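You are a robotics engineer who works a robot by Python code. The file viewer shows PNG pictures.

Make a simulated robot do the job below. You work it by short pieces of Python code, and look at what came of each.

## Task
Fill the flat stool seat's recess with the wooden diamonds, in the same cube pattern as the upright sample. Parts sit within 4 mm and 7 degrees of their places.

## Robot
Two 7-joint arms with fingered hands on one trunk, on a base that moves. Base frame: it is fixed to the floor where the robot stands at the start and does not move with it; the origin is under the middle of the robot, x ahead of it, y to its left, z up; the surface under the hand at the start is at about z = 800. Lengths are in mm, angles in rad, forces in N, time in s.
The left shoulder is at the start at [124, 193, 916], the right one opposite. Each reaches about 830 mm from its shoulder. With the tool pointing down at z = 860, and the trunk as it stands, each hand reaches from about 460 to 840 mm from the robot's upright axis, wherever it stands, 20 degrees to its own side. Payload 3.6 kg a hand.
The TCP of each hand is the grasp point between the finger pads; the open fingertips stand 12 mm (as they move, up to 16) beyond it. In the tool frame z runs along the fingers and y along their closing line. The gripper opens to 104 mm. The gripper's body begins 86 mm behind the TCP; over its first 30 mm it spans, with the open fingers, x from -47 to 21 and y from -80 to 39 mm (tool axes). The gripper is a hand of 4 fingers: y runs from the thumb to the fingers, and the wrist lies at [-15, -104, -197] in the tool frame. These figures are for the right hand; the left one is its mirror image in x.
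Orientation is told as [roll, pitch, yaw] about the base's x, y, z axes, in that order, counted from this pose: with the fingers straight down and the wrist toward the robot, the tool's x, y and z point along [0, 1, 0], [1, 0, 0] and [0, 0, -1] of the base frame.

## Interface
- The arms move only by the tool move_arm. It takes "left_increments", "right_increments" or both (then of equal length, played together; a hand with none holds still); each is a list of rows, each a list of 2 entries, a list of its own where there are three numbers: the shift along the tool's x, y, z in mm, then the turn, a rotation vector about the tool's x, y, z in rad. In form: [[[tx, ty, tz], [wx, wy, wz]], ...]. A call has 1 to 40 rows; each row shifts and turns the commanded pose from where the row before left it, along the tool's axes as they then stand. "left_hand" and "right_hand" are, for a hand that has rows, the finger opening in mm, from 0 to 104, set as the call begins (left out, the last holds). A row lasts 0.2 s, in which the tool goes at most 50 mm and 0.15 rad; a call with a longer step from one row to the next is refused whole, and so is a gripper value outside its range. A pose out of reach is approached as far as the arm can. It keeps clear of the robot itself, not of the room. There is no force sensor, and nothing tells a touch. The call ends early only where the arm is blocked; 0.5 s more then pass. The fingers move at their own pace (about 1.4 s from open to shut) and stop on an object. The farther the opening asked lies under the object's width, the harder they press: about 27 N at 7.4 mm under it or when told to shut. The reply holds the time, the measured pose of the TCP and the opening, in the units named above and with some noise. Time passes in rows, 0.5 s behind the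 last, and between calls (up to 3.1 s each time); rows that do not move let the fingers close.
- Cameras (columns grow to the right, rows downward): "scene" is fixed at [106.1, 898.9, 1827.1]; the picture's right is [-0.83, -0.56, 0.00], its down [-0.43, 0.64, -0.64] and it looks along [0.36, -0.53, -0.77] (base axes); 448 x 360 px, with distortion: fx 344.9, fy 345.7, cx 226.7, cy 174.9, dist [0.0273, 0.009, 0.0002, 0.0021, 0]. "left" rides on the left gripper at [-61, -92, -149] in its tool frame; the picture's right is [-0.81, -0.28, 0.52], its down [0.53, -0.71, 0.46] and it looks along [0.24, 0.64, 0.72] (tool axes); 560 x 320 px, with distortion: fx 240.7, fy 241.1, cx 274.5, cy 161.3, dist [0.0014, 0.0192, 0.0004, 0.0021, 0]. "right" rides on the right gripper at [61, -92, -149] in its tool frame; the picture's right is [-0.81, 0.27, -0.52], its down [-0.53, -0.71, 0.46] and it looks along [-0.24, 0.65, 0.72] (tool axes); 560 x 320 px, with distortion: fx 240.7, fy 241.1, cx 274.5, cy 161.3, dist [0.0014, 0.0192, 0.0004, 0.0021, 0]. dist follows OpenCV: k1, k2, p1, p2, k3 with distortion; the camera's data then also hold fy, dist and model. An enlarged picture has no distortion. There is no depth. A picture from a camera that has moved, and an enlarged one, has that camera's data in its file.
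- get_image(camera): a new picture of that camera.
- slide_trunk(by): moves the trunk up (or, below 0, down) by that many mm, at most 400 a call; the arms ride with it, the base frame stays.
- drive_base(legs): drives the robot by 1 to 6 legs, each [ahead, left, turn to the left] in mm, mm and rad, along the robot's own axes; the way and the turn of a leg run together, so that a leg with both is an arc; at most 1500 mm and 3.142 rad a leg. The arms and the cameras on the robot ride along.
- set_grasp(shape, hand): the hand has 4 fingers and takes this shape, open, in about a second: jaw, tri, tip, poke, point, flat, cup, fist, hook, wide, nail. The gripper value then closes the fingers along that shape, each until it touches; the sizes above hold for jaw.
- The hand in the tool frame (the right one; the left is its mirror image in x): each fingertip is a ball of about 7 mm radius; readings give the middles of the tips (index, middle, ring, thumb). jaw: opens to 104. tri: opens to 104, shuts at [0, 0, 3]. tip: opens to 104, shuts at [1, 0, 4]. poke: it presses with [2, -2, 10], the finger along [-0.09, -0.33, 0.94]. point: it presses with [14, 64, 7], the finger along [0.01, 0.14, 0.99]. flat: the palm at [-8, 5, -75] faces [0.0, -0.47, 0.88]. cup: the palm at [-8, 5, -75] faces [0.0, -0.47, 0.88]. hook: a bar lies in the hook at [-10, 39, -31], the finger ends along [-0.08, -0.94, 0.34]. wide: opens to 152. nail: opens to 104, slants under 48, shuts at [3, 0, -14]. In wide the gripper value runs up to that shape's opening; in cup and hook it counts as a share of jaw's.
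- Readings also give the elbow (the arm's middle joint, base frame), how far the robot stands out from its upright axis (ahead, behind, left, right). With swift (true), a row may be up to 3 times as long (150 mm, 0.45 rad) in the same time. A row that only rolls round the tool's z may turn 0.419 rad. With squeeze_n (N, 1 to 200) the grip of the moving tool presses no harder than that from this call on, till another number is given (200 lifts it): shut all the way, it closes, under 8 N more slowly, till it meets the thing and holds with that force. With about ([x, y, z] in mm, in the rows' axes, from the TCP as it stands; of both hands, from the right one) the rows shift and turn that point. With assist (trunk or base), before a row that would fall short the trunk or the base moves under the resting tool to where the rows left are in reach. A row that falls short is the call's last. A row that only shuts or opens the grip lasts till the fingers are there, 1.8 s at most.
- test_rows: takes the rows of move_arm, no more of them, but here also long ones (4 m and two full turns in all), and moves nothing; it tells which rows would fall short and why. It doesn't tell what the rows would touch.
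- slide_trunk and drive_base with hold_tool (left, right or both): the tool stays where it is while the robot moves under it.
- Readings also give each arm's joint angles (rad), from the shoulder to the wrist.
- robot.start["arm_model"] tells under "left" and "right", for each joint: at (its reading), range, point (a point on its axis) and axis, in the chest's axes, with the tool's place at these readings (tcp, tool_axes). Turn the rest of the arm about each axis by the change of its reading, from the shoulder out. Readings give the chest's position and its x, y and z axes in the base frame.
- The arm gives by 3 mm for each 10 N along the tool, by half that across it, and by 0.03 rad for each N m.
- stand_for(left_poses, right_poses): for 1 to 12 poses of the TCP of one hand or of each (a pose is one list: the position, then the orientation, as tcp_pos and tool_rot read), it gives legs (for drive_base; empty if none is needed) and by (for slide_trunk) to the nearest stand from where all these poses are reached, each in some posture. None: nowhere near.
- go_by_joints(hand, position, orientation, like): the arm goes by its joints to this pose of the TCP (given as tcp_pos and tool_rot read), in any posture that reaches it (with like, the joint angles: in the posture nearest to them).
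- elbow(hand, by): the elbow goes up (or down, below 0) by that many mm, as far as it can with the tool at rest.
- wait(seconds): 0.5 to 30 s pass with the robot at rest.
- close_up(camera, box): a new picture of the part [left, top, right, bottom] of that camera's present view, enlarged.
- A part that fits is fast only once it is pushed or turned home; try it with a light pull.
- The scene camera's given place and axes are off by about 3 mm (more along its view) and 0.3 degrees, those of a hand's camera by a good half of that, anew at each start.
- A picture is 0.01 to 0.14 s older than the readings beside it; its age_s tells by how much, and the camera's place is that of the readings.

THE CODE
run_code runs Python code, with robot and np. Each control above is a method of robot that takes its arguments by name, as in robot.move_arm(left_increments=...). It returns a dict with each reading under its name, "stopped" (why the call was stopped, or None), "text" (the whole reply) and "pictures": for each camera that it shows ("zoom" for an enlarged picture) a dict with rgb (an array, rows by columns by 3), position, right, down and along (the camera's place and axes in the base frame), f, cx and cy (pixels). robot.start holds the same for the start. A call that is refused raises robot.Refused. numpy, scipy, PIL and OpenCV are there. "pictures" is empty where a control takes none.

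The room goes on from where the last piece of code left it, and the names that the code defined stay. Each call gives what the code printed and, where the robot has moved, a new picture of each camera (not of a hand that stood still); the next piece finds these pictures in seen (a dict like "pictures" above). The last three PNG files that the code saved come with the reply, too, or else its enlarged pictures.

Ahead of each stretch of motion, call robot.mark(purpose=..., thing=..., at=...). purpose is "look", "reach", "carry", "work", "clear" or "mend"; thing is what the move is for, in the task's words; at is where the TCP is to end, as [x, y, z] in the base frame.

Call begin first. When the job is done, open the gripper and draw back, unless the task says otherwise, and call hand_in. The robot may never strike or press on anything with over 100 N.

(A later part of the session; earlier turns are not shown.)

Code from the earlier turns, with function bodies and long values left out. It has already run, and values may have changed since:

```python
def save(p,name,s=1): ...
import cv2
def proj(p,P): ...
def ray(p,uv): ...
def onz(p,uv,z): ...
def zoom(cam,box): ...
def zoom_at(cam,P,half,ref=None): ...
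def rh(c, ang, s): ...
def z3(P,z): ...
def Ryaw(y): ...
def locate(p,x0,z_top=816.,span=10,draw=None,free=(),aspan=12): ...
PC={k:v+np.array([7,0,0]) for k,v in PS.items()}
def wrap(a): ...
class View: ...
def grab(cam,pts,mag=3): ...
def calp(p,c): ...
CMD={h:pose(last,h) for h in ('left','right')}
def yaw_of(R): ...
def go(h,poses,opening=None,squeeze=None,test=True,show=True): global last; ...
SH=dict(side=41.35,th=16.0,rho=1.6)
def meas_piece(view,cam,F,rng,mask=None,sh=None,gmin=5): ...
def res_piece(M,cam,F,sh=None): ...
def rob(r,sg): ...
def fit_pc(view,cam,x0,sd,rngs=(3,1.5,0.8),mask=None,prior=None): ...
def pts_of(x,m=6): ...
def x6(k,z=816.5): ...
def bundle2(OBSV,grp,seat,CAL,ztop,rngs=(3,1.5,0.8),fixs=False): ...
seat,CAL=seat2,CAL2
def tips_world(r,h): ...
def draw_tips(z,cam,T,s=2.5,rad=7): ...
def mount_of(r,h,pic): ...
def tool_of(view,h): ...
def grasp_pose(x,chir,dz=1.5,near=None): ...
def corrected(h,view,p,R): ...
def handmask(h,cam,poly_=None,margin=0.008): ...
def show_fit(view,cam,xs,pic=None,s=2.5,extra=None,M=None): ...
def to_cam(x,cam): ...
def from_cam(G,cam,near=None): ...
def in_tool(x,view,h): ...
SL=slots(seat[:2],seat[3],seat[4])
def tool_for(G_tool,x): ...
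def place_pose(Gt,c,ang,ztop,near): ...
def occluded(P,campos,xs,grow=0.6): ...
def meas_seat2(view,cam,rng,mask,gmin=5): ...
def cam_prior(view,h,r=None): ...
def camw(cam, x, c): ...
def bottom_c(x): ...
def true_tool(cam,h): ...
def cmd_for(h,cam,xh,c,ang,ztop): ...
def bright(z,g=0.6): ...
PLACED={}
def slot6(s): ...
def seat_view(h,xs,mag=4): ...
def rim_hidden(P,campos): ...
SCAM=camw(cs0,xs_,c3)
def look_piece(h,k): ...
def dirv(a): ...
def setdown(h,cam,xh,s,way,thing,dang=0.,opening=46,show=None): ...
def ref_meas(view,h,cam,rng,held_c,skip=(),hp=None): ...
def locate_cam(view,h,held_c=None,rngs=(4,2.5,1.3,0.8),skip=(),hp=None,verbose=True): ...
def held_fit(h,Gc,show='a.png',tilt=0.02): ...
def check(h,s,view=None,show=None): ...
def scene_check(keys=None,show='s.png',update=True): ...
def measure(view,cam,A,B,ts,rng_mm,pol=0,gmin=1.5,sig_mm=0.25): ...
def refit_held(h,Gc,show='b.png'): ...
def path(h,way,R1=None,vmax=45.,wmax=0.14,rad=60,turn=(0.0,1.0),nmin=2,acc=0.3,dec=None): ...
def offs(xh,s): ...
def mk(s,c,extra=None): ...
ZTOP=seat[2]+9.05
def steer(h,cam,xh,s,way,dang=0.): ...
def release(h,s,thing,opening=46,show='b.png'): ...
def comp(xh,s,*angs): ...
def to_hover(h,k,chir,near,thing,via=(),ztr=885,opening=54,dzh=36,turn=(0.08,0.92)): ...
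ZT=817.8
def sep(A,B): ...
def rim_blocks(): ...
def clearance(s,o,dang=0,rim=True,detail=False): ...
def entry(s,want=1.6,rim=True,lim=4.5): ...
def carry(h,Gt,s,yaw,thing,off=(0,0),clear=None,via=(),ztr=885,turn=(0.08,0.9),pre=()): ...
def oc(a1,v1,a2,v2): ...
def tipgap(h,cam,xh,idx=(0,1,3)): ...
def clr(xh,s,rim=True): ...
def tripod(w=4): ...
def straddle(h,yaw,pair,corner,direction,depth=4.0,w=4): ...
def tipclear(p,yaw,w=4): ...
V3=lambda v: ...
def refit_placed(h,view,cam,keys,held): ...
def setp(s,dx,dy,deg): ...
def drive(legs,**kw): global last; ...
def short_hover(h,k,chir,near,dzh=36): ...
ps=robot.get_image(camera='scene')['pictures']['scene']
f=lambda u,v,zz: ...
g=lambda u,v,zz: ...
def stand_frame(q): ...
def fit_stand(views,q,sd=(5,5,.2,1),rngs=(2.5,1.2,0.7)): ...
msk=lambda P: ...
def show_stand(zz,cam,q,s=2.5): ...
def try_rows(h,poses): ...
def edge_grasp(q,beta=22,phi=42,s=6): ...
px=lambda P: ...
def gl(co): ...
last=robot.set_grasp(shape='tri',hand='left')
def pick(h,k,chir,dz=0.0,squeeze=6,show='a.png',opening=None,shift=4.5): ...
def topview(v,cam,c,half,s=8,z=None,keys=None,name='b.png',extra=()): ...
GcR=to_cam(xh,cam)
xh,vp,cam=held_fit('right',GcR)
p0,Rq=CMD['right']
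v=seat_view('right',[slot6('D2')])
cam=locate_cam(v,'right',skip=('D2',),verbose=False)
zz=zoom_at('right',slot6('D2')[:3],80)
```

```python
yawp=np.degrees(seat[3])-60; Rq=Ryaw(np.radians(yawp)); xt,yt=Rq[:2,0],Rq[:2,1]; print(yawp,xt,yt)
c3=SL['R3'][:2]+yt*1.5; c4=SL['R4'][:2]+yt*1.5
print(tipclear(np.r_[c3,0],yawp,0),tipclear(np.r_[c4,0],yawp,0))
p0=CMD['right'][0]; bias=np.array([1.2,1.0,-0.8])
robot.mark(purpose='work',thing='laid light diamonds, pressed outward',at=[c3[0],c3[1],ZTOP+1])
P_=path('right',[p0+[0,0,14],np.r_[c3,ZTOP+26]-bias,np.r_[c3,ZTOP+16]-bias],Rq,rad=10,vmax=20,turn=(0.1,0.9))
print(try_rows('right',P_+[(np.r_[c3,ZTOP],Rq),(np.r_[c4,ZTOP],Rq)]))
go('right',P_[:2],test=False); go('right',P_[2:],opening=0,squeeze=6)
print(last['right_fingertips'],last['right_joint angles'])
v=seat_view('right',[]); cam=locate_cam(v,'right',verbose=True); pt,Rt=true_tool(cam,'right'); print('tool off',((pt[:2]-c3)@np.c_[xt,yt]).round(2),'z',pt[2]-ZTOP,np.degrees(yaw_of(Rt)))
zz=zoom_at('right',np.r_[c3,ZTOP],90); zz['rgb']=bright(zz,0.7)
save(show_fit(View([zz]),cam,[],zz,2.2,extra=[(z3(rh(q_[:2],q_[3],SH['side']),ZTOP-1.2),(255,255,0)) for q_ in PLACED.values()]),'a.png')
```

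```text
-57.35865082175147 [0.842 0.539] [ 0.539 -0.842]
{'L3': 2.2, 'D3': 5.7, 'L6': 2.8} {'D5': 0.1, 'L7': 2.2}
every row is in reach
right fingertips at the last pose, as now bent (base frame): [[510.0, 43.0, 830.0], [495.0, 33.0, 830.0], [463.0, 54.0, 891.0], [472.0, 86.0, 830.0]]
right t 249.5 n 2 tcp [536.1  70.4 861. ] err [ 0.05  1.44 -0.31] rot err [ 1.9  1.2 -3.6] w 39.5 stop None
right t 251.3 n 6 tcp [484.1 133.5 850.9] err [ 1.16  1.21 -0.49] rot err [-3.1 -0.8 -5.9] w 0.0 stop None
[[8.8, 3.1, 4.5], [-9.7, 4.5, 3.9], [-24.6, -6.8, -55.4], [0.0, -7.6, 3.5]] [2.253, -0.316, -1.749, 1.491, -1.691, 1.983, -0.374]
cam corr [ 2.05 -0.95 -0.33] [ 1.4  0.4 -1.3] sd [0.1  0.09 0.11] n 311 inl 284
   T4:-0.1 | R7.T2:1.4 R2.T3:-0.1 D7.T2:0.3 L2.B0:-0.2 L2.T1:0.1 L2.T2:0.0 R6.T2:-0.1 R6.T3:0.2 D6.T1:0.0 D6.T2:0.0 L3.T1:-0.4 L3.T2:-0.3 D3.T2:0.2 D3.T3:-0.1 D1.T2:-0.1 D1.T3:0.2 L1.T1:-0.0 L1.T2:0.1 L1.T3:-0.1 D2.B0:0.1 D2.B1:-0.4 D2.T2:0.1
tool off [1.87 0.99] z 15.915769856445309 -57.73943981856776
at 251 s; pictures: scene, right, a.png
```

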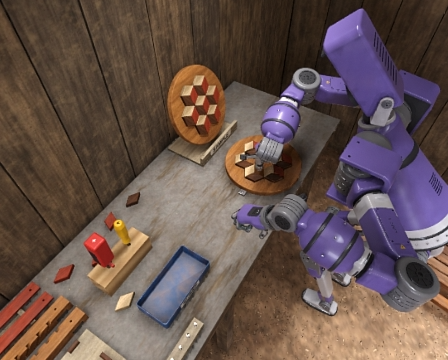

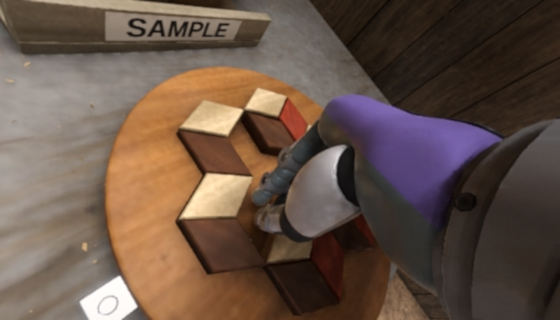

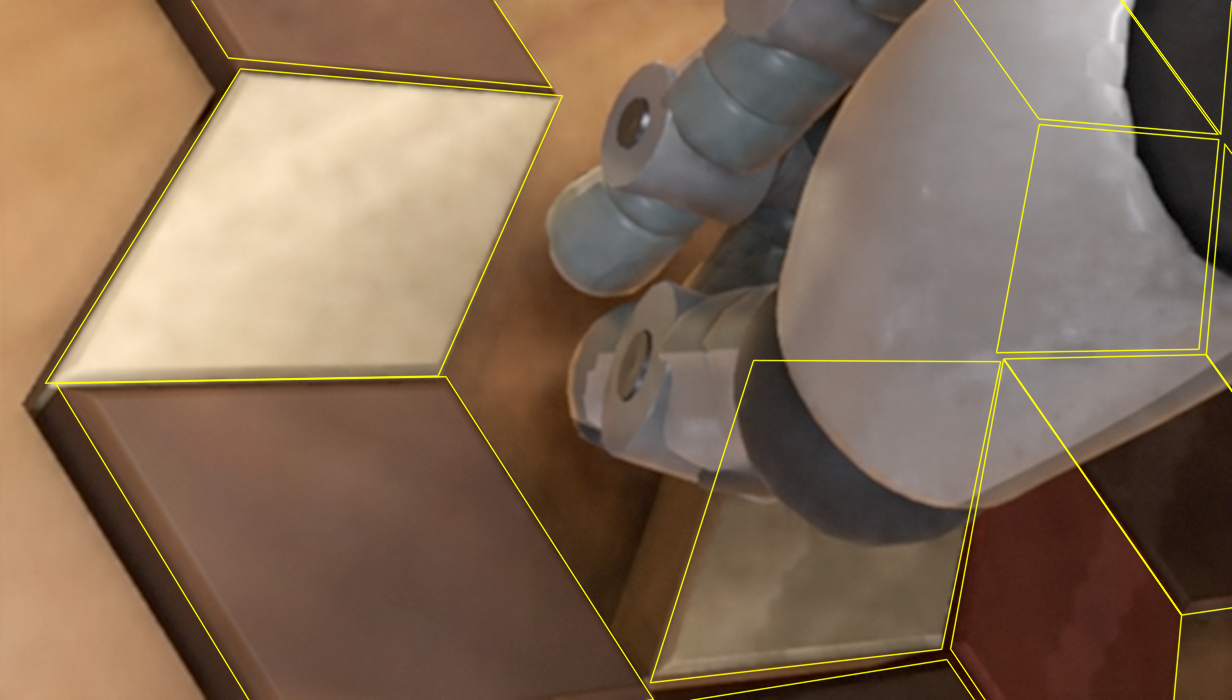

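```python
d0=CMD['right'][0]-pt; Rq=CMD['right'][1]
W=lambda a,b,z:(np.r_[SL['R3'][:2]+xt*a+yt*b,ZTOP+z]+d0,Rq)
seq=[W(0.3,2.5,13),W(0.0,2.5,6),W(0.0,2.5,1.8),W(2.6,2.5,1.8),W(4.1,2.5,1.8),W(4.1,2.5,1.8),W(0,2.5,1.8),W(-3,2.5,1.8),W(-4.6,2.5,1.8),W(-4.6,2.5,1.8),W(-1,3.5,1.8)]
seq2=[W(0,12,1.8),W(-2,26,1.8),W(-11,41,1.8),W(-23,53,1.8),W(-33,58.5,1.8),W(-38,59.3,1.8),W(-40.8,59.3,1.8),W(-40.8,59.3,1.8)]
for p_,_ in seq2: print(tipclear(p_-d0,yawp,0),end=' ')
go('right',seq+seq2); print(last['right_fingertips'])
v=seat_view('right',[]); cam=locate_cam(v,'right',skip=('L3','L6','L7'),verbose=False); pt2,Rt2=true_tool(cam,'right'); print('tool',((pt2[:2]-SL['R3'][:2])@np.c_[xt,yt]).round(2),pt2[2]-ZTOP)
refit_placed('right',v,cam,['L3','L6','L7','D3'],[])
```

```text
{'L3': 2.1, 'L6': 5.4} {'L3': 4.2, 'D1': 5.9} {} {} {'L7': 5.6} {'D5': 4.1, 'L7': 0.7} {'D5': 2.7, 'L7': -2.1} {'D5': 2.7, 'L7': -2.1} right t 255.3 n 19 tcp [478.6  63.4 837.2] err [ 0.94  1.96 -0.07] rot err [-0.9 -4.1 -4.9] w 0.0 stop None
[[8.8, 3.1, 4.5], [-9.1, 2.7, 3.9], [-25.9, -5.0, -66.3], [-0.1, -4.8, 1.1]]
cam corr [ 2.17  0.04 -0.95] [ 0.1  3.2 -3.4] sd [0.07 0.05 0.08] n 356 inl 295
tool [-40.2   58.73] 1.7698763228685266
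L3 off [-0.3   0.45] deg -0.22 {'V0': '1/2', 'T1': '6/19', 'T2': '19/19', 'T3': '19/19'} sd [0.04 0.07]
L6 off [ 0.03 -0.91] deg -0.75 {'T0': '2/2', 'T1': '6/14', 'T2': '8/8', 'B3': '15/15', 'V3': '4/4'} sd [0.04 0.08]
L7 off [ 0.32 -0.08] deg -0.35 {'B3': '1/2'} sd [0.38 0.52]
D3 off [-0.43 -0.76] deg -0.58 {'T0': '8/9', 'T2': '14/14', 'T3': '7/7'} sd [0.07 0.03]
at 255 s; pictures: scene, right, 1345_zoom.png, 1346_zoom.png, 1347_zoom.png
```

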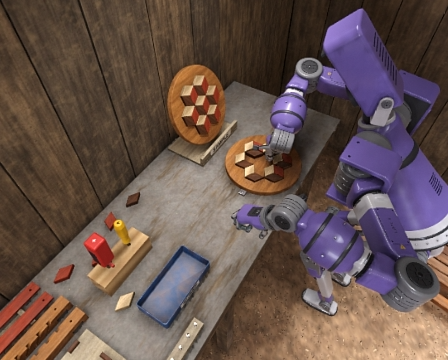

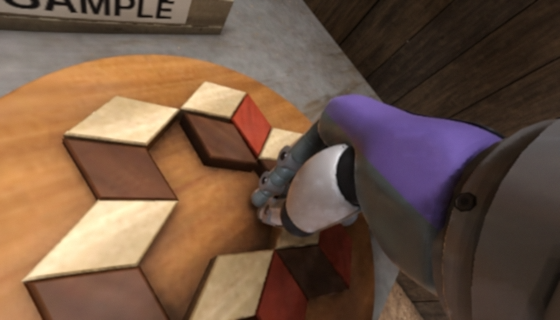

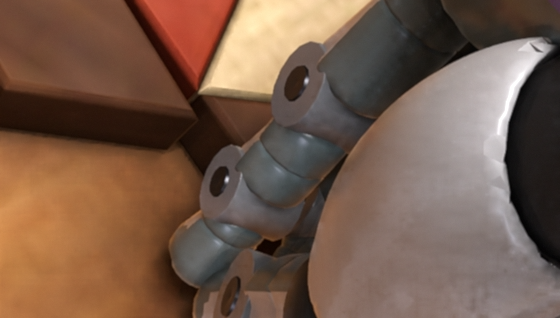

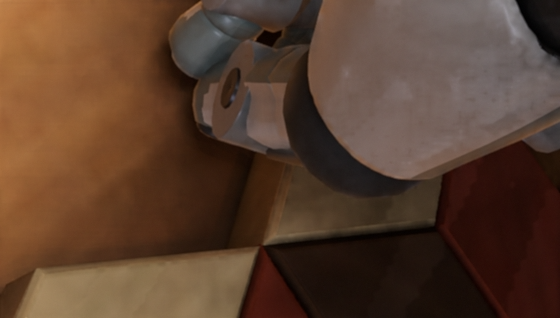

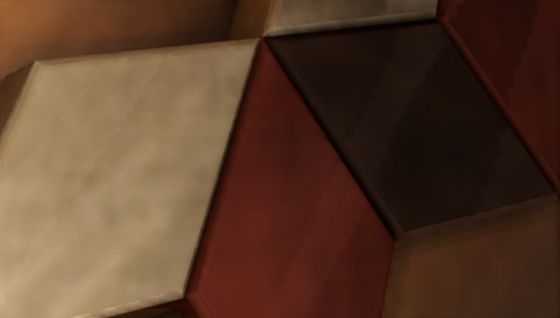

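```python
p0=CMD['right'][0]; pe=np.array([455,-290,935.])
robot.mark(purpose='clear',thing='laid light diamonds',at=pe.tolist())
first=[(p0+np.r_[xt*4.5,0.5],Rq),(p0+np.r_[xt*6,14],Rq)]
keepc=CMD['right']; CMD['right']=first[-1]
rest=path('right',[first[-1][0]+[0,0,45],pe],Ryaw(np.radians(-10)),rad=35,turn=(0.1,1.0),acc=0.2); CMD['right']=keepc
go('right',first+rest); print(last['right_joint angles'],last['right_elbow'])
setp('L7',-0.3,-0.5,0)
out=scene_check()
```

```text
Traceback (most recent call last):
  File "code115", line 6, in <module>
    go('right',first+rest); print(last['right_joint angles'],last['right_elbow'])
    ~~^^^^^^^^^^^^^^^^^^^^
  File "code24", line 33, in go
    if 'every row is in reach' not in t: raise RuntimeError(t)
                                         ^^^^^^^^^^^^^^^^^^^^^
RuntimeError: right hand would fall short: row 9, 10, 11, 12, 13 (row 9: joint 4 at its end (1 is at the shoulder); short by 40.0 mm and 0.087 rad; the last pose is in reach with the trunk moved by -100.0 mm; with assist the robot looks for a place from which the rows are in reach)
right fingertips at the last pose, as now bent (base frame): [[459.0, -281.0, 930.0], [455.0, -298.0, 931.0], [445.0, -314.0, 1000.0], [449.0, -288.0, 932.0]]
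at 255 s; pictures: scene
```

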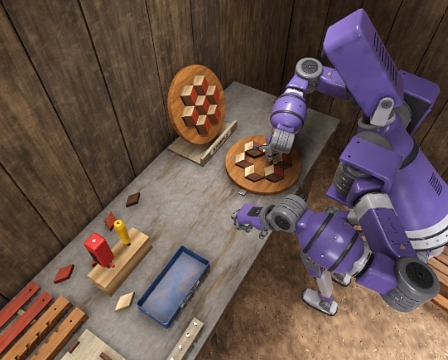

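```python
for pe,yw in [([500,-300,905.],-25),([520,-310,905.],-25),([530,-320,900.],-35)]:
    pe=np.array(pe); CMD['right']=first[-1]
    rest=path('right',[first[-1][0]+[0,0,35],pe],Ryaw(np.radians(yw)),rad=30,turn=(0.1,1.0),acc=0.2); CMD['right']=keepc
    t=try_rows('right',first+rest); print(pe,t[:150])
    if 'every row' in t: break
robot.mark(purpose='clear',thing='laid light diamonds',at=pe.tolist())
go('right',first+rest); print(last['right_joint angles'],last['right_elbow'])
setp('L7',-0.3,-0.5,0)
out=scene_check()
```

```text
[ 500. -300.  905.] every row is in reach
right fingertips at the last pose, as now bent (base frame): [[506.0, -292.0, 901.0], [497.0, -308.0, 902.0], [484.0, -320.0, 97
right t 258.4 n 13 tcp [ 499.3 -299.   904.7] err [-0.7  1.  -0.3] rot err [3.5 2.8 1.3] w 0.0 stop None
[2.641, 1.452, -1.965, 2.482, -2.112, 1.506, -1.667] [224.4, -499.9, 1098.8]
R7 off [-0.43 -0.27] deg -0.21 T2:0.01(19) T3:-0.01(19) sd [0.14 0.11]
R5 off [ 0.51 -0.38] deg 0.2 T2:-0.01(19) T3:0.00(19) sd [0.12 0.11]
L5 off [0.43 0.08] deg -0.14 T1:0.02(19) T2:0.00(19) sd [0.09 0.12]
R2 off [ 0.01 -0.38] deg 0.26 T2:-0.00(4) T3:0.00(19) sd [0.17 0.13]
D7 off [ 0.03 -0.39] deg -0.22 T2:-0.02(19) T3:0.02(19) sd [0.14 0.11]
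L2 off [0.52 0.28] deg 0.11 B0:-0.81(3) T1:0.00(19) T2:0.00(19) sd [0.09 0.12]
R6 off [ 0.12 -0.89] deg -0.66 T2:0.00(19) T3:0.00(19) sd [0.15 0.11]
D6 off [ 0.95 -0.07] deg -0.4 T2:-0.00(19) T3:0.00(19) sd [0.14 0.12]
L3 off [-0.67  0.79] deg 0.73 T1:-0.04(19) T2:0.01(19) sd [0.11 0.13]
D3 off [-0.64 -0.88] deg 0.09 T2:-0.00(19) T3:-0.02(19) sd [0.12 0.11]
D5 off [ 0.86 -0.49] deg -0.33 B0:-0.11(17) T2:-0.07(19) T3:0.02(19) sd [0.14 0.09]
L6 off [-0.26 -1.14] deg -0.38 T1:-0.05(19) T2:-0.01(19) B3:-0.10(13) sd [0.07 0.11]
L7 off [-0.71 -0.48] deg 0.52 T1:-0.08(19) T2:0.02(19) B3:-0.09(13) sd [0.07 0.11]
D1 off [0.64 0.41] deg -0.73 T2:-0.02(19) T3:0.02(19) sd [0.16 0.12]
L1 off [-0.39 -0.56] deg -0.33 T1:-0.08(19) T2:-0.01(19) B3:-0.06(12) sd [0.08 0.11]
D2 off [-4.59  0.85] deg -3.03 B0:-0.03(19) B1:-0.06(19) T2:-0.03(19) T3:-0.04(19) sd [0.08 0.07]
at 258 s; pictures: scene, right, s.png
```

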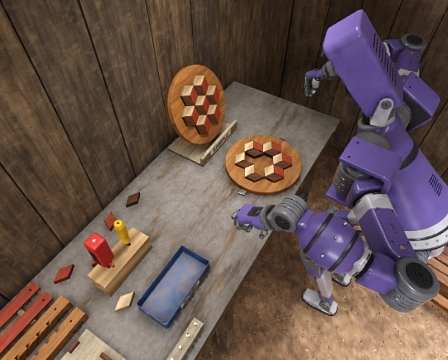

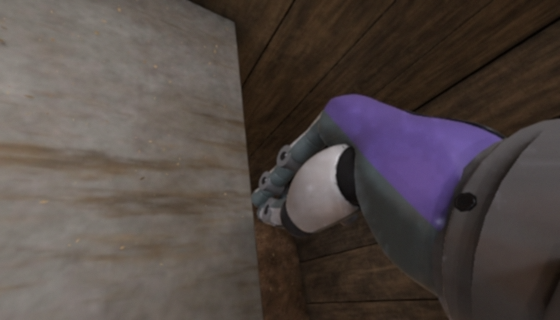

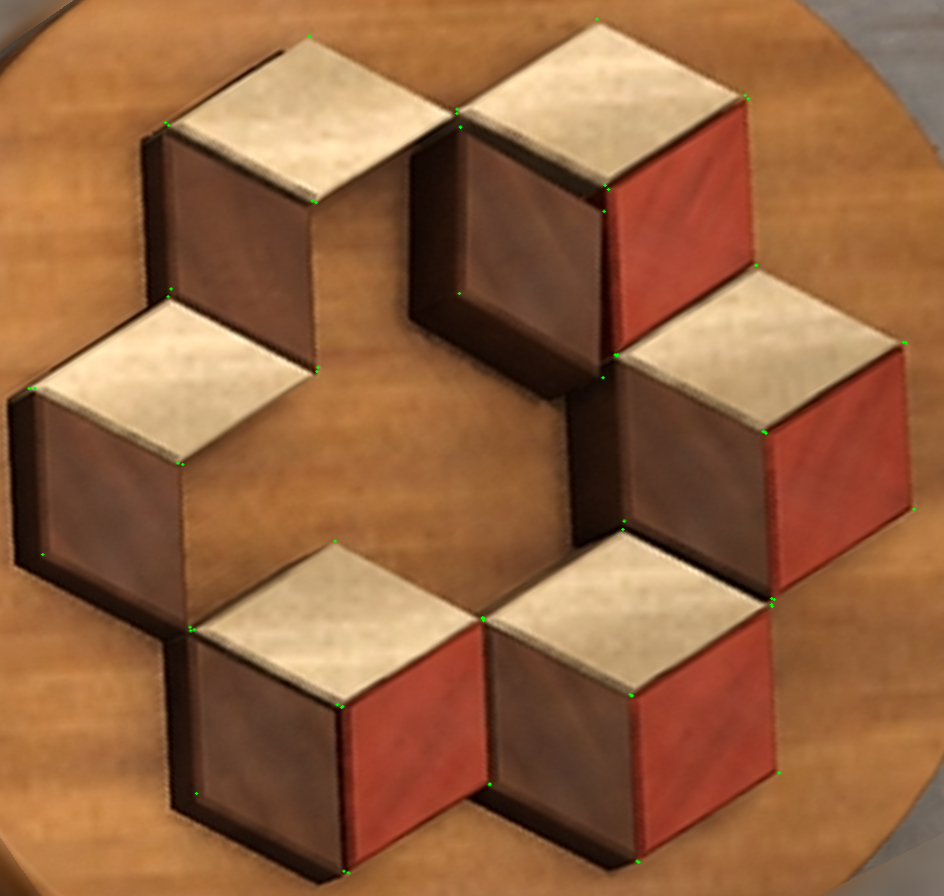

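```python
z=zoom('scene',[190,150,448,357]); zc=calp(z,'scene') if 'scene' in CAL else z
im=cv2.resize(bright(z,0.75),None,fx=2.5,fy=2.5,interpolation=cv2.INTER_CUBIC)
px=lambda P:(proj(zc,np.array(P,float))+.5)*2.5-.5
for xg_ in range(-400,501,100):
    for yg in range(0,801,100):
        u_,v_=px([xg_,yg,0]); 
        if 0<u_<1120 and 0<v_<900: cv2.circle(im,(int(u_),int(v_)),3,(0,255,0),-1); cv2.putText(im,'%d,%d'%(xg_//100,yg//100),(int(u_)+3,int(v_)),0,0.4,(255,255,0),1)
save(im,'s.png')
z=zoom('scene',[40,205,160,301]); save(bright(z,0.75),'a.png',2.5)
pl=robot.get_image(camera='left')['pictures']['left']; save(bright(pl),'b.png',2)
print(last['stands out'],last['robot x, y, heading'])
```

```text
[466.0, 283.0, 510.0, 565.0] [74.2, 2.2, -0.002]
at 258 s; pictures: s.png, a.png, b.png
```

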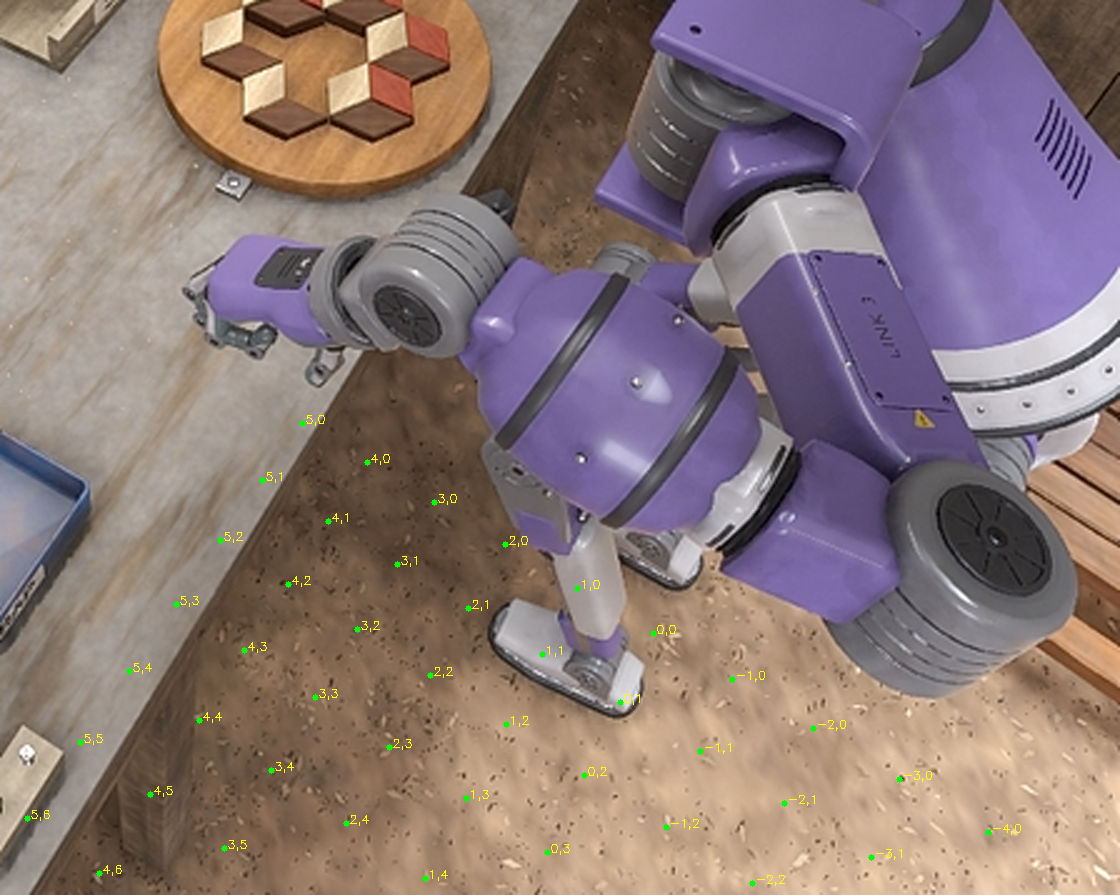

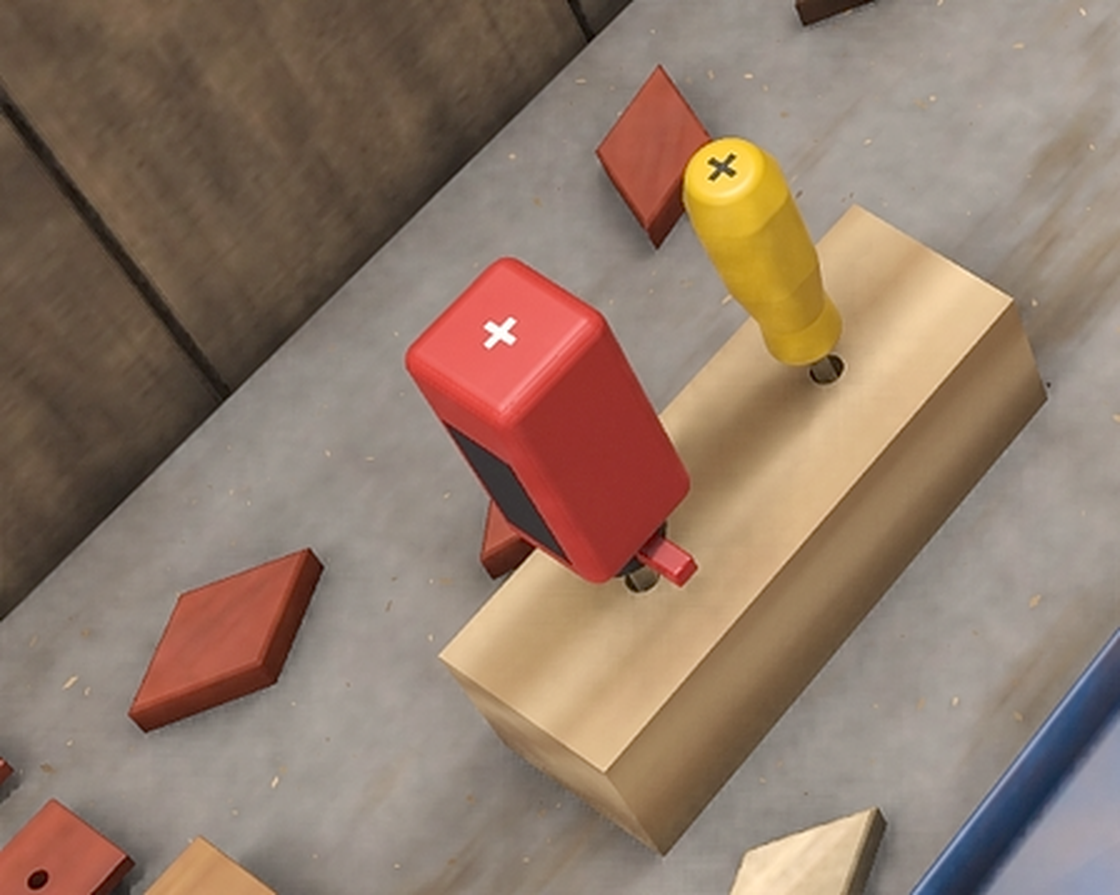

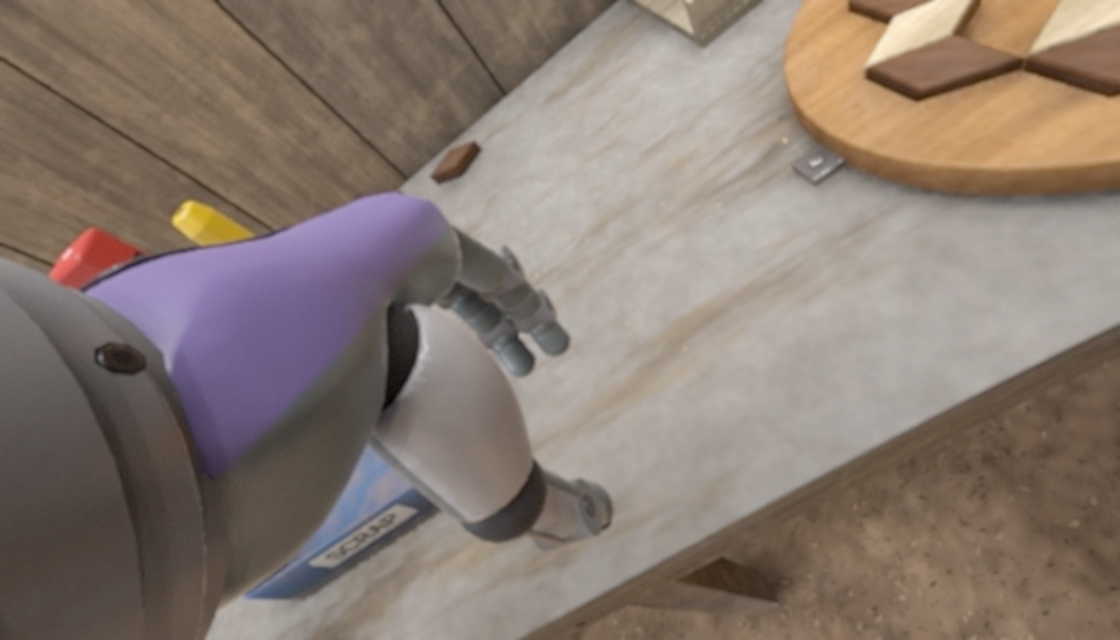

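```python
th=np.radians(-35); V=np.array([[np.sin(th)/th,-(1-np.cos(th))/th],[(1-np.cos(th))/th,np.sin(th)/th]]); vv_=np.linalg.solve(V,[6,398]); print(vv_)
robot.mark(purpose='reach',thing='light wooden diamond',at=[555,770,818])
r=drive([[float(vv_[0]),float(vv_[1]),float(th)]]); print(r['text'])
```

```text
[-115.75   387.379]
left [548.8 588.7 935. ] err [ 1.4 -2.7  0. ] [-4.2 -0.7 -2. ]
right [254.2 -89.2 904.6] err [ 1.2 -0.2 -0.4] [4.  1.1 0.3]
base [ 81.5   404.2    -0.621] t 262.5 None
time_s: 262.5
left_tcp_pos: [548.8, 588.7, 935.0]
left_tool_rot: [-0.003, -0.003, -0.621]
left_width: 53.5
left_shape: tri
left_fingertips: [[-9.4, 33.9, 4.7], [9.3, 34.2, 4.5], [24.2, -6.8, -56.3], [-0.1, -35.5, 3.3]]
left_joint angles: [2.164, 2.382, -1.339, 2.428, 1.71, -1.077, 0.066]
left_elbow: [235.5, 819.8, 1085.7]
right_tcp_pos: [254.2, -89.2, 904.6]
right_tool_rot: [0.001, 0.004, -1.055]
right_width: 0.0
right_shape: tri
right_fingertips: [[8.8, 3.1, 4.5], [-9.1, 2.7, 3.9], [-25.9, -5.0, -66.3], [-0.1, -4.8, 1.1]]
right_joint angles: [2.641, 1.452, -1.965, 2.482, -2.112, 1.506, -1.665]
right_elbow: [-88.2, -93.3, 1097.3]
trunk travel left (down, up): [-307.0, 229.0]
robot x, y, heading: [81.5, 404.2, -0.621]
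stands out: [466.0, 283.0, 510.0, 566.0]
chest position: [139.8, 361.1, 1088.8]
chest axes: [[0.6761, -0.4815, -0.5577], [0.5802, 0.8144, 0.0003], [0.4541, -0.3238, 0.8301]]
at 262 s; pictures: scene, right, left
```

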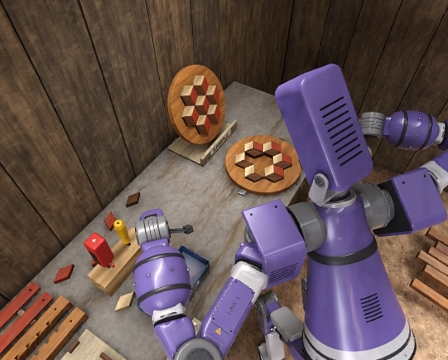

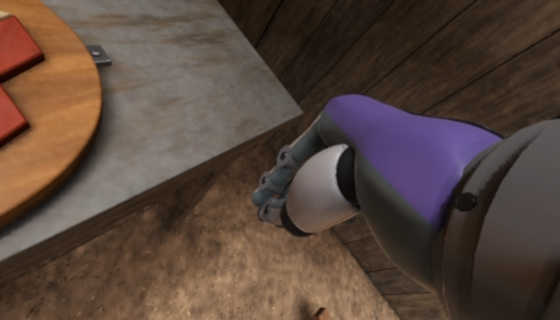

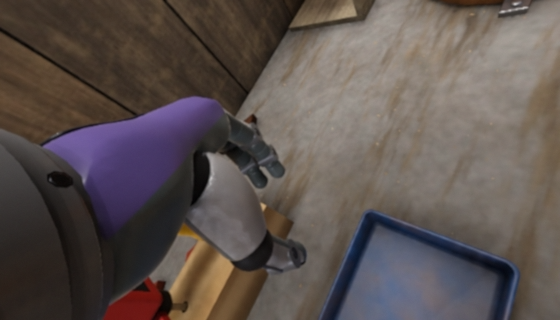

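```python
CMD['left']=(CMD['left'][0]+[3.0,-1.6,0],CMD['left'][1]); CMD['right']=(CMD['right'][0]+[1.2,-1.4,0],CMD['right'][1])
zc=dict(z,position=SCAM[0],right=SCAM[1][:,0],down=SCAM[1][:,1],along=SCAM[1][:,2])
F2=lambda pic,u,v,zz,s=2.5:onz(pic,np.array([(u+.5)/s-.5,(v+.5)/s-.5]),zz).round(1)
print('block bottom',F2(zc,665,853,801.6),F2(zc,1046,398,801.6))
for zt_ in (868,871,874): print('block top',[F2(zc,u,v,zt_)[:2] for u,v in [(608,770),(1012,298),(856,206),(441,657)]])
print('l5 tip',F2(zc,876,808,817.8))
psc=dict(ps,position=SCAM[0],right=SCAM[1][:,0],down=SCAM[1][:,1],along=SCAM[1][:,2])
for zt_ in (830,840): print('tray',[F2(psc,u,v,zt_)[:2] for u,v in [(342,764),(420,814),(525,655),(457,613)]])
zh=zoom('left',[190,95,330,175]); zh2=zoom('left',[200,200,340,280]); save(np.vstack([cv2.resize(bright(k_),None,fx=2,fy=2,interpolation=cv2.INTER_CUBIC) for k_ in (zh,zh2)]),'a.png')
zz=zoom('scene',[100,255,200,335]); save(bright(zz,.75),'s.png',2.5)
```

```text
block bottom [604.  780.6 801.6] [613.  592.4 801.6]
block top [array([604.6, 780.4]), array([614.6, 591.2]), array([682.8, 594.9]), array([674.1, 784.6])]
block top [array([603. , 780.8]), array([613. , 592.2]), array([681. , 595.9]), array([672.3, 785. ])]
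block top [array([601.4, 781.2]), array([611.4, 593.1]), array([679.2, 596.8]), array([670.5, 785.4])]
l5 tip [551.8 734.7 817.8]
tray [array([512.3, 761.4]), array([403.7, 752.3]), array([418.8, 537.1]), array([524.8, 539.9])]
tray [array([508.2, 762.8]), array([400.7, 753.8]), array([415.6, 540.7]), array([520.5, 543.5])]
at 262 s; pictures: a.png, s.png
```

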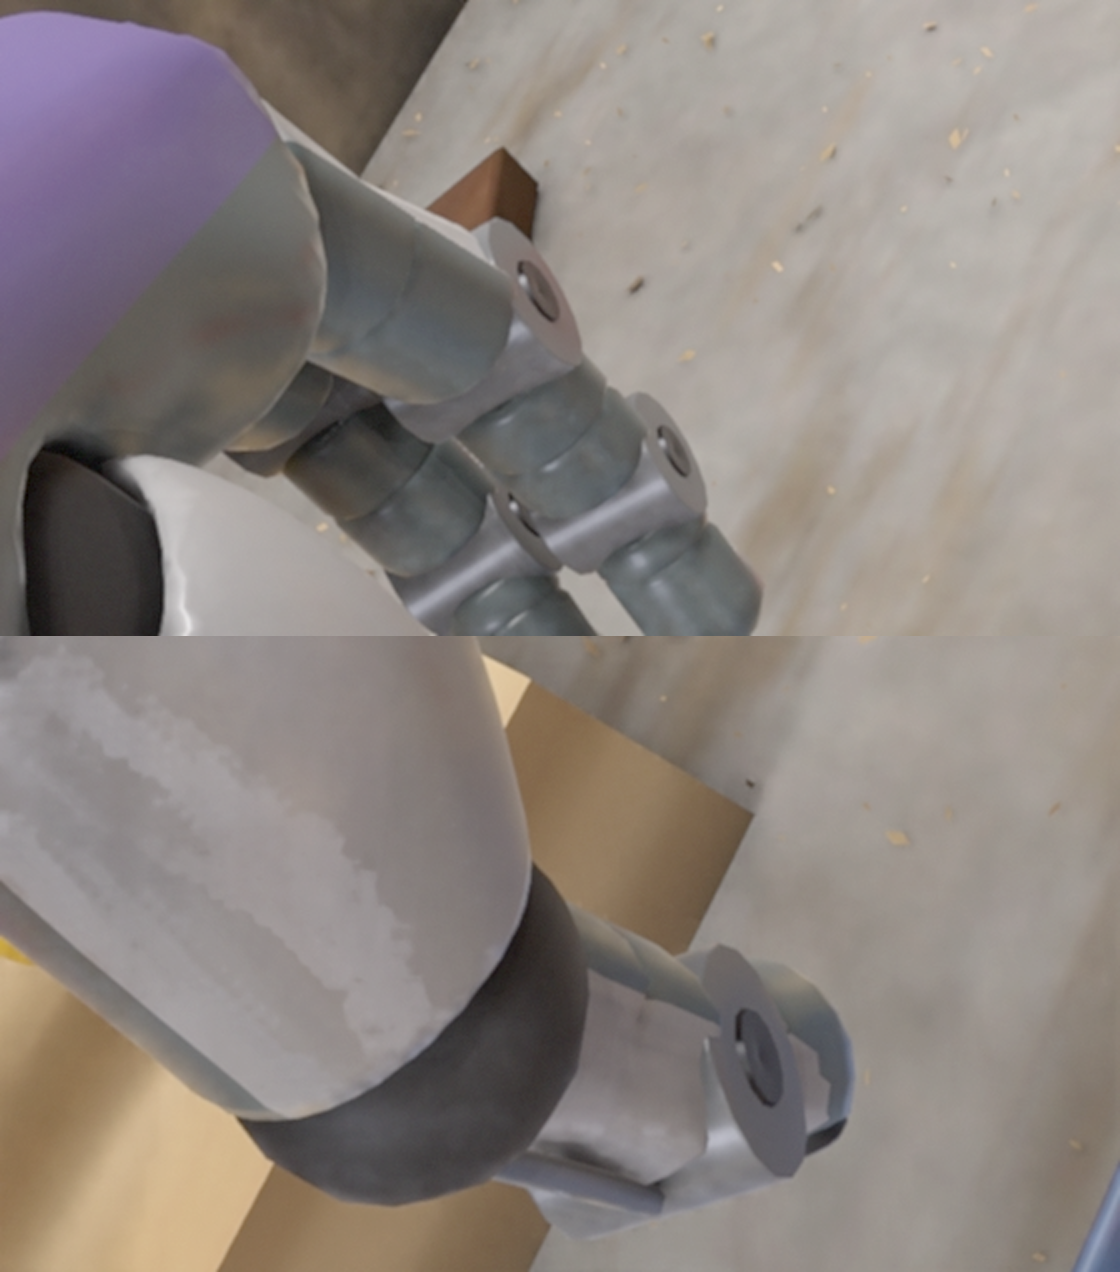

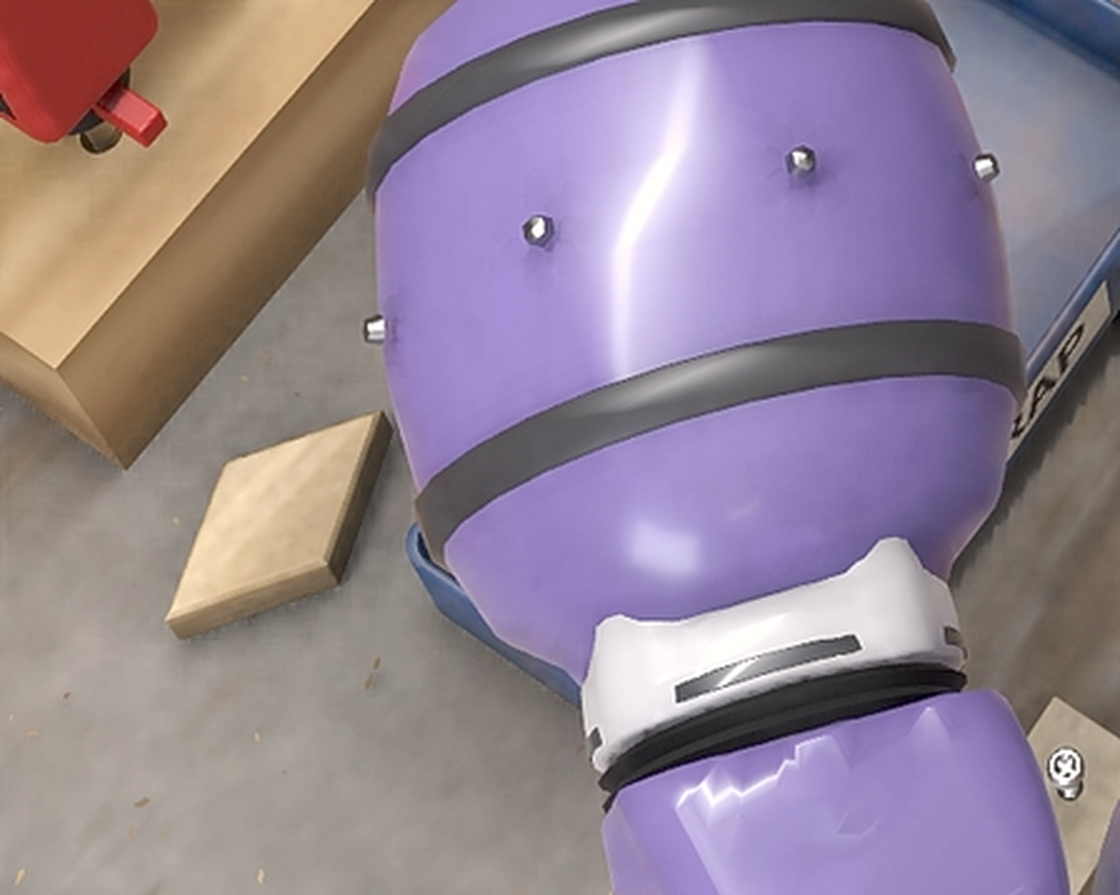

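```python
def in_tool(pic,u,v,xplane,s=2):
    pt,Rt=tool_of(View([pic]),'left'); pc_=calp(pic,'left'); d=Rt.T@ray(pc_,np.array([(u+.5)/s-.5,(v+.5)/s-.5])); o=Rt.T@(pc_['position']-pt)
    return (o+d*(xplane-o[0])/d[0]).round(1)
for xp in (-17,-19): print('PIP',in_tool(zh,541,290,xp),in_tool(zh,495,220,xp),'DIP',in_tool(zh,674,450,xp),in_tool(zh,640,393,xp))
for xp in (-8,-10): print('thumb IP',in_tool(zh2,760,1058-636,xp),in_tool(zh2,790,1177-636,xp),in_tool(zh2,720,945-636,xp))
print('thumb bulge',[in_tool(zh2,u,v-636,xp) for u,v,xp in [(400,1205,-2),(280,1120,-3),(580,1240,0)]])
zc2=dict(zz,position=SCAM[0],right=SCAM[1][:,0],down=SCAM[1][:,1],along=SCAM[1][:,2])
print('tray corner bottom',F2(zc2,437,612,801.6),F2(zc2,580,706,801.6),[ (zt_,F2(zc2,410,548,zt_),F2(zc2,580,672,zt_)) for zt_ in (825,830,835,840)])
X_,s_,med,inl=locate(zc2,PC['l5'],ZT,span=5); print(X_,PC['l5'])
```

```text
PIP [-17.   48.1 -32.1] [-17.   54.1 -37.4] DIP [-17.   40.2 -11.5] [-17.   46.1 -15. ]
PIP [-19.   41.6 -37.5] [-19.   47.3 -42.6] DIP [-19.   34.1 -17.9] [-19.   39.8 -21.3]
thumb IP [ -8.  -42.  -18.4] [ -8.  -50.9 -20.4] [ -8.  -33.2 -18.6]
thumb IP [-10.  -43.9 -23.5] [-10.  -52.4 -25.4] [-10.  -35.4 -23.6]
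thumb bulge [array([ -2. , -55. , -59.1]), array([ -3. , -52.5, -69.6]), array([  0. , -53.6, -36.9])]
tray corner bottom [509.4 762.4 801.6] [462.7 759.  801.6] [(825, array([517.1, 757.7, 825. ]), array([460.2, 756.1, 825. ])), (830, array([515. , 758.4, 830. ]), array([458.4, 756.9, 830. ])), (835, array([513. , 759.1, 835. ]), array([456.6, 757.6, 835. ])), (840, array([510.9, 759.8, 840. ]), array([454.8, 758.3, 840. ]))]
[555.093 769.945   1.476 817.8    41.     16.   ] [555.397 769.923   1.479]
at 262 s; pictures: none, as the robot has not moved
```

```python
PC['l5']=np.array(X_[:3]); Rq=Ryaw(np.radians(33)); p=np.r_[PC['l5'][:2],ZT]+Rq[:,0]*5.5+Rq[:,1]*5
robot.mark(purpose='reach',thing='light wooden diamond',at=p.tolist())
P_=path('left',[[528,700,928],[p[0]-3,p[1],905],[p[0],p[1],ZT+42]],Rq,rad=45,turn=(0.02,0.8),acc=0.25,dec=0.35)
go('left',P_,opening=50); print(last['left_joint angles'],last['left_elbow'],last['left_fingertips'])
x,v,cam,zz=look_piece('left','l5'); pt,Rt=true_tool(cam,'left')
zz=zoom_at('left',x[:3],120,v.pics[-1]); zz['rgb']=bright(zz,.75)
dd=x[:3]-np.r_[PC['l5'][:2],ZT]
blk=np.array([[613,592.3],[603.4,780.7],[673,785],[681.5,595.7]]); tray=np.array([[520.5,543.5],[510.5,761.5],[400.7,753.8]])
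save(show_fit(v,cam,[x],zz,2.2,extra=[(z3(blk,870.5)+dd,(255,255,0)),(z3(blk,801.6)+dd,(255,255,0)),(z3(tray,840)+dd,(0,255,255))]),'a.png')
```

```text
left t 265.8 n 15 tcp [553.7 776.6 860.3] err [-2.59 -0.68  0.5 ] rot err [-5.8  3.4 -0.9] w 50.1 stop None
[2.107, 2.555, -1.639, 2.302, 0.974, -1.122, 1.105] [180.4, 810.6, 1088.7] [[-8.9, 32.2, 3.7], [9.3, 32.3, 3.1], [25.4, -7.5, -55.0], [-0.7, -33.3, 3.4]]
l5 seen [555.87 770.35 816.78] 84.38 vs map [0.8 0.4] {'T0': '15/15', 'B1': '19/19', 'V1': '4/4', 'B2': '19/19', 'T3': '19/19', 'V3': '4/4'}
at 266 s; pictures: scene, left, a.png
```

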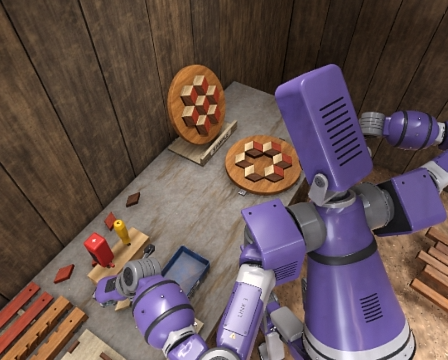

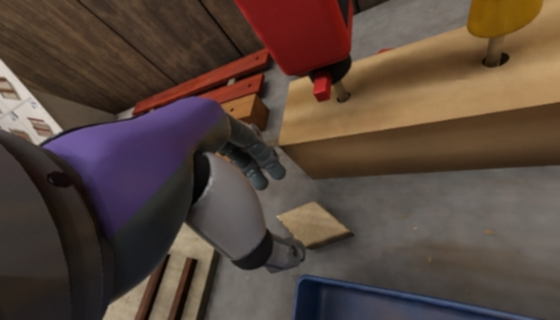

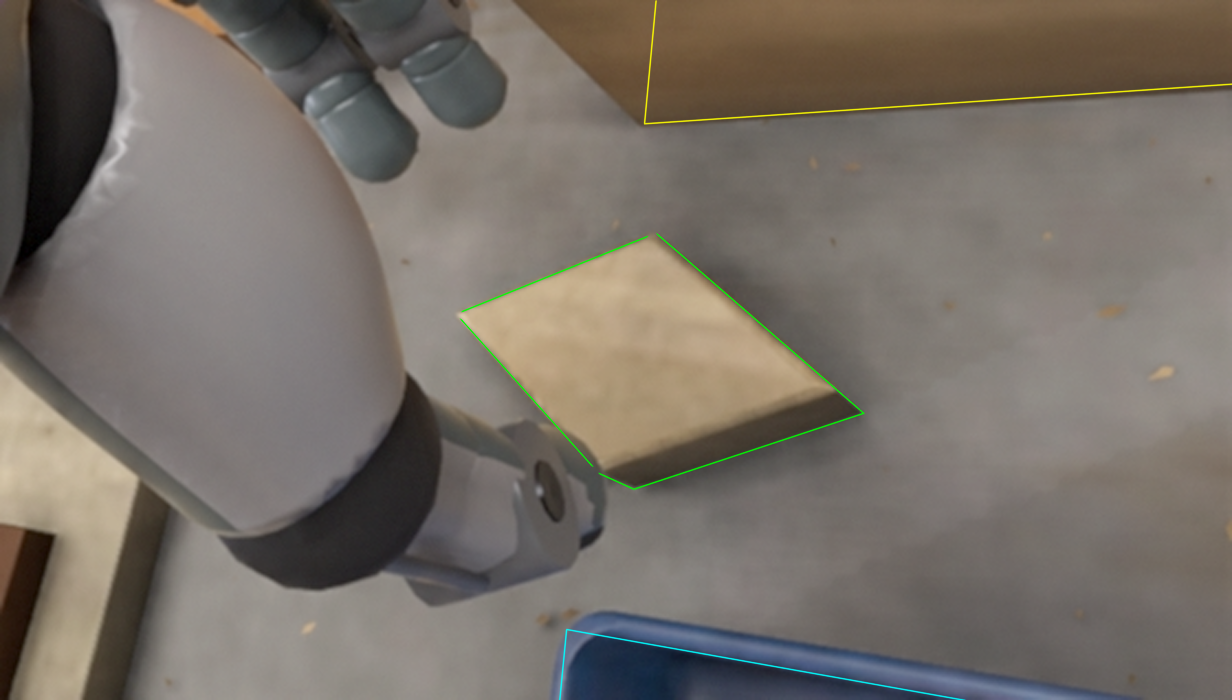

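```python
zc3=dict(zz,position=cam[0],right=cam[1][:,0],down=cam[1][:,1],along=cam[1][:,2])
for zt_ in (825,830,835,840,845): print(zt_,[(F2(zc3,u,v,zt_+dd[2],2.2)-dd)[:2] for u,v in [(558,660),(572,624),(605,610),(800,642),(1110,699)]],'scene',F2(zc2,405,552,zt_)[:2],F2(zc2,408,535,zt_)[:2],F2(zc2,416,524,zt_)[:2])
zs=zoom('scene',[128,292,158,316]); save(bright(zs,.7),'s.png',2.5)
```

```text
825 [array([506.124, 769.491]), array([511.324, 768.091]), array([514.124, 763.091]), array([515.524, 733.991]), array([516.624, 696.491])] scene [517.4 759.1] [519.8 755.5] [520.1 752.3]
830 [array([506.224, 766.991]), array([511.324, 765.691]), array([514.124, 760.791]), array([515.424, 732.391]), array([516.524, 695.991])] scene [515.4 759.8] [517.8 756.3] [518.  753.1]
835 [array([506.324, 764.491]), array([511.324, 763.191]), array([514.024, 758.491]), array([515.324, 730.891]), array([516.324, 695.391])] scene [513.3 760.6] [515.7 757. ] [516.  753.8]
840 [array([506.524, 761.991]), array([511.324, 760.691]), array([513.924, 756.191]), array([515.224, 729.291]), array([516.224, 694.891])] scene [511.2 761.3] [513.6 757.7] [513.9 754.6]
845 [array([506.624, 759.491]), array([511.324, 758.291]), array([513.824, 753.791]), array([515.024, 727.791]), array([516.024, 694.391])] scene [509.2 762. ] [511.5 758.5] [511.8 755.3]
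at 266 s; pictures: s.png
```

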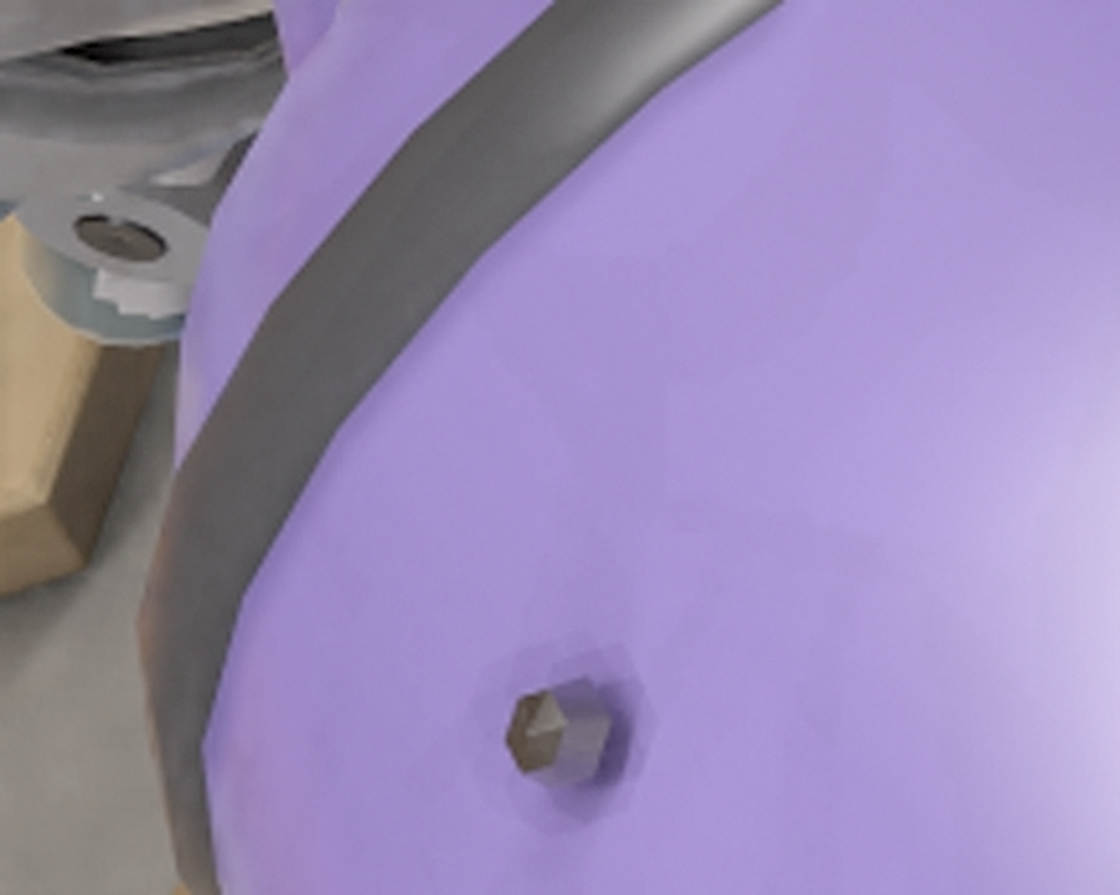

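```python
Rg_=Ryaw(x[3]-np.radians(60-18.5)); p=x[:3]+[0,0,-0.6]+Rg_[:,0]*1.0+Rg_[:,1]*4.5
pc=p+CMD['left'][0]-pt; Rc=Ryaw(yaw_of(Rg_)+wrap(yaw_of(CMD['left'][1])-yaw_of(Rt))); print(pc-CMD['left'][0])
robot.mark(purpose='reach',thing='light wooden diamond',at=p.tolist())
go('left',path('left',[[pc[0],pc[1],pc[2]+30],pc],Rc,vmax=12,rad=8,turn=(0,0.35),nmin=6),opening=53); print(last['left_joint angles'])
vg=grab('left',pts_of(x),6); cam=cam_prior(vg,'left'); pt,Rt=true_tool(cam,'left')
xg,info,sd,M=fit_pc(vg,cam,x,[2,2,.6,.1,.004,.004],rngs=(3,1.5,0.7),mask=handmask('left',cam)); print(xg[:3],np.degrees(xg[3]),info)
Rf=Ryaw(xg[3]-np.radians(60)); print('tips (t,n,depth)',((pt+np.array(last['left_fingertips'])[[0,1,3]]@Rt.T-xg[:3])@Rf).round(1))
zz=zoom_at('left',xg[:3],110,vg.pics[-1]); zz['rgb']=bright(zz,.7); save(show_fit(vg,cam,[xg],zz,2),'a.png')
```

```text
[  3.874  -1.774 -43.383]
left t 267.4 n 6 tcp [558.1 774.3 816.6] err [-2.06 -1.21  0.18] rot err [-9.8  3.2 -0.8] w 52.6 stop None
[2.145, 2.468, -1.806, 2.295, 0.775, -1.197, 1.395]
[555.71  770.826 816.424] 84.47433001061744 {'B1': '9/9', 'B2': '19/19', 'T3': '13/13', 'V3': '4/4'}
tips (t,n,depth) [[  3.3  40.    5.6]
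 [ 20.9  32.8   5.1]
 [ -8.  -28.7   3.4]]
at 267 s; pictures: scene, left, a.png
```

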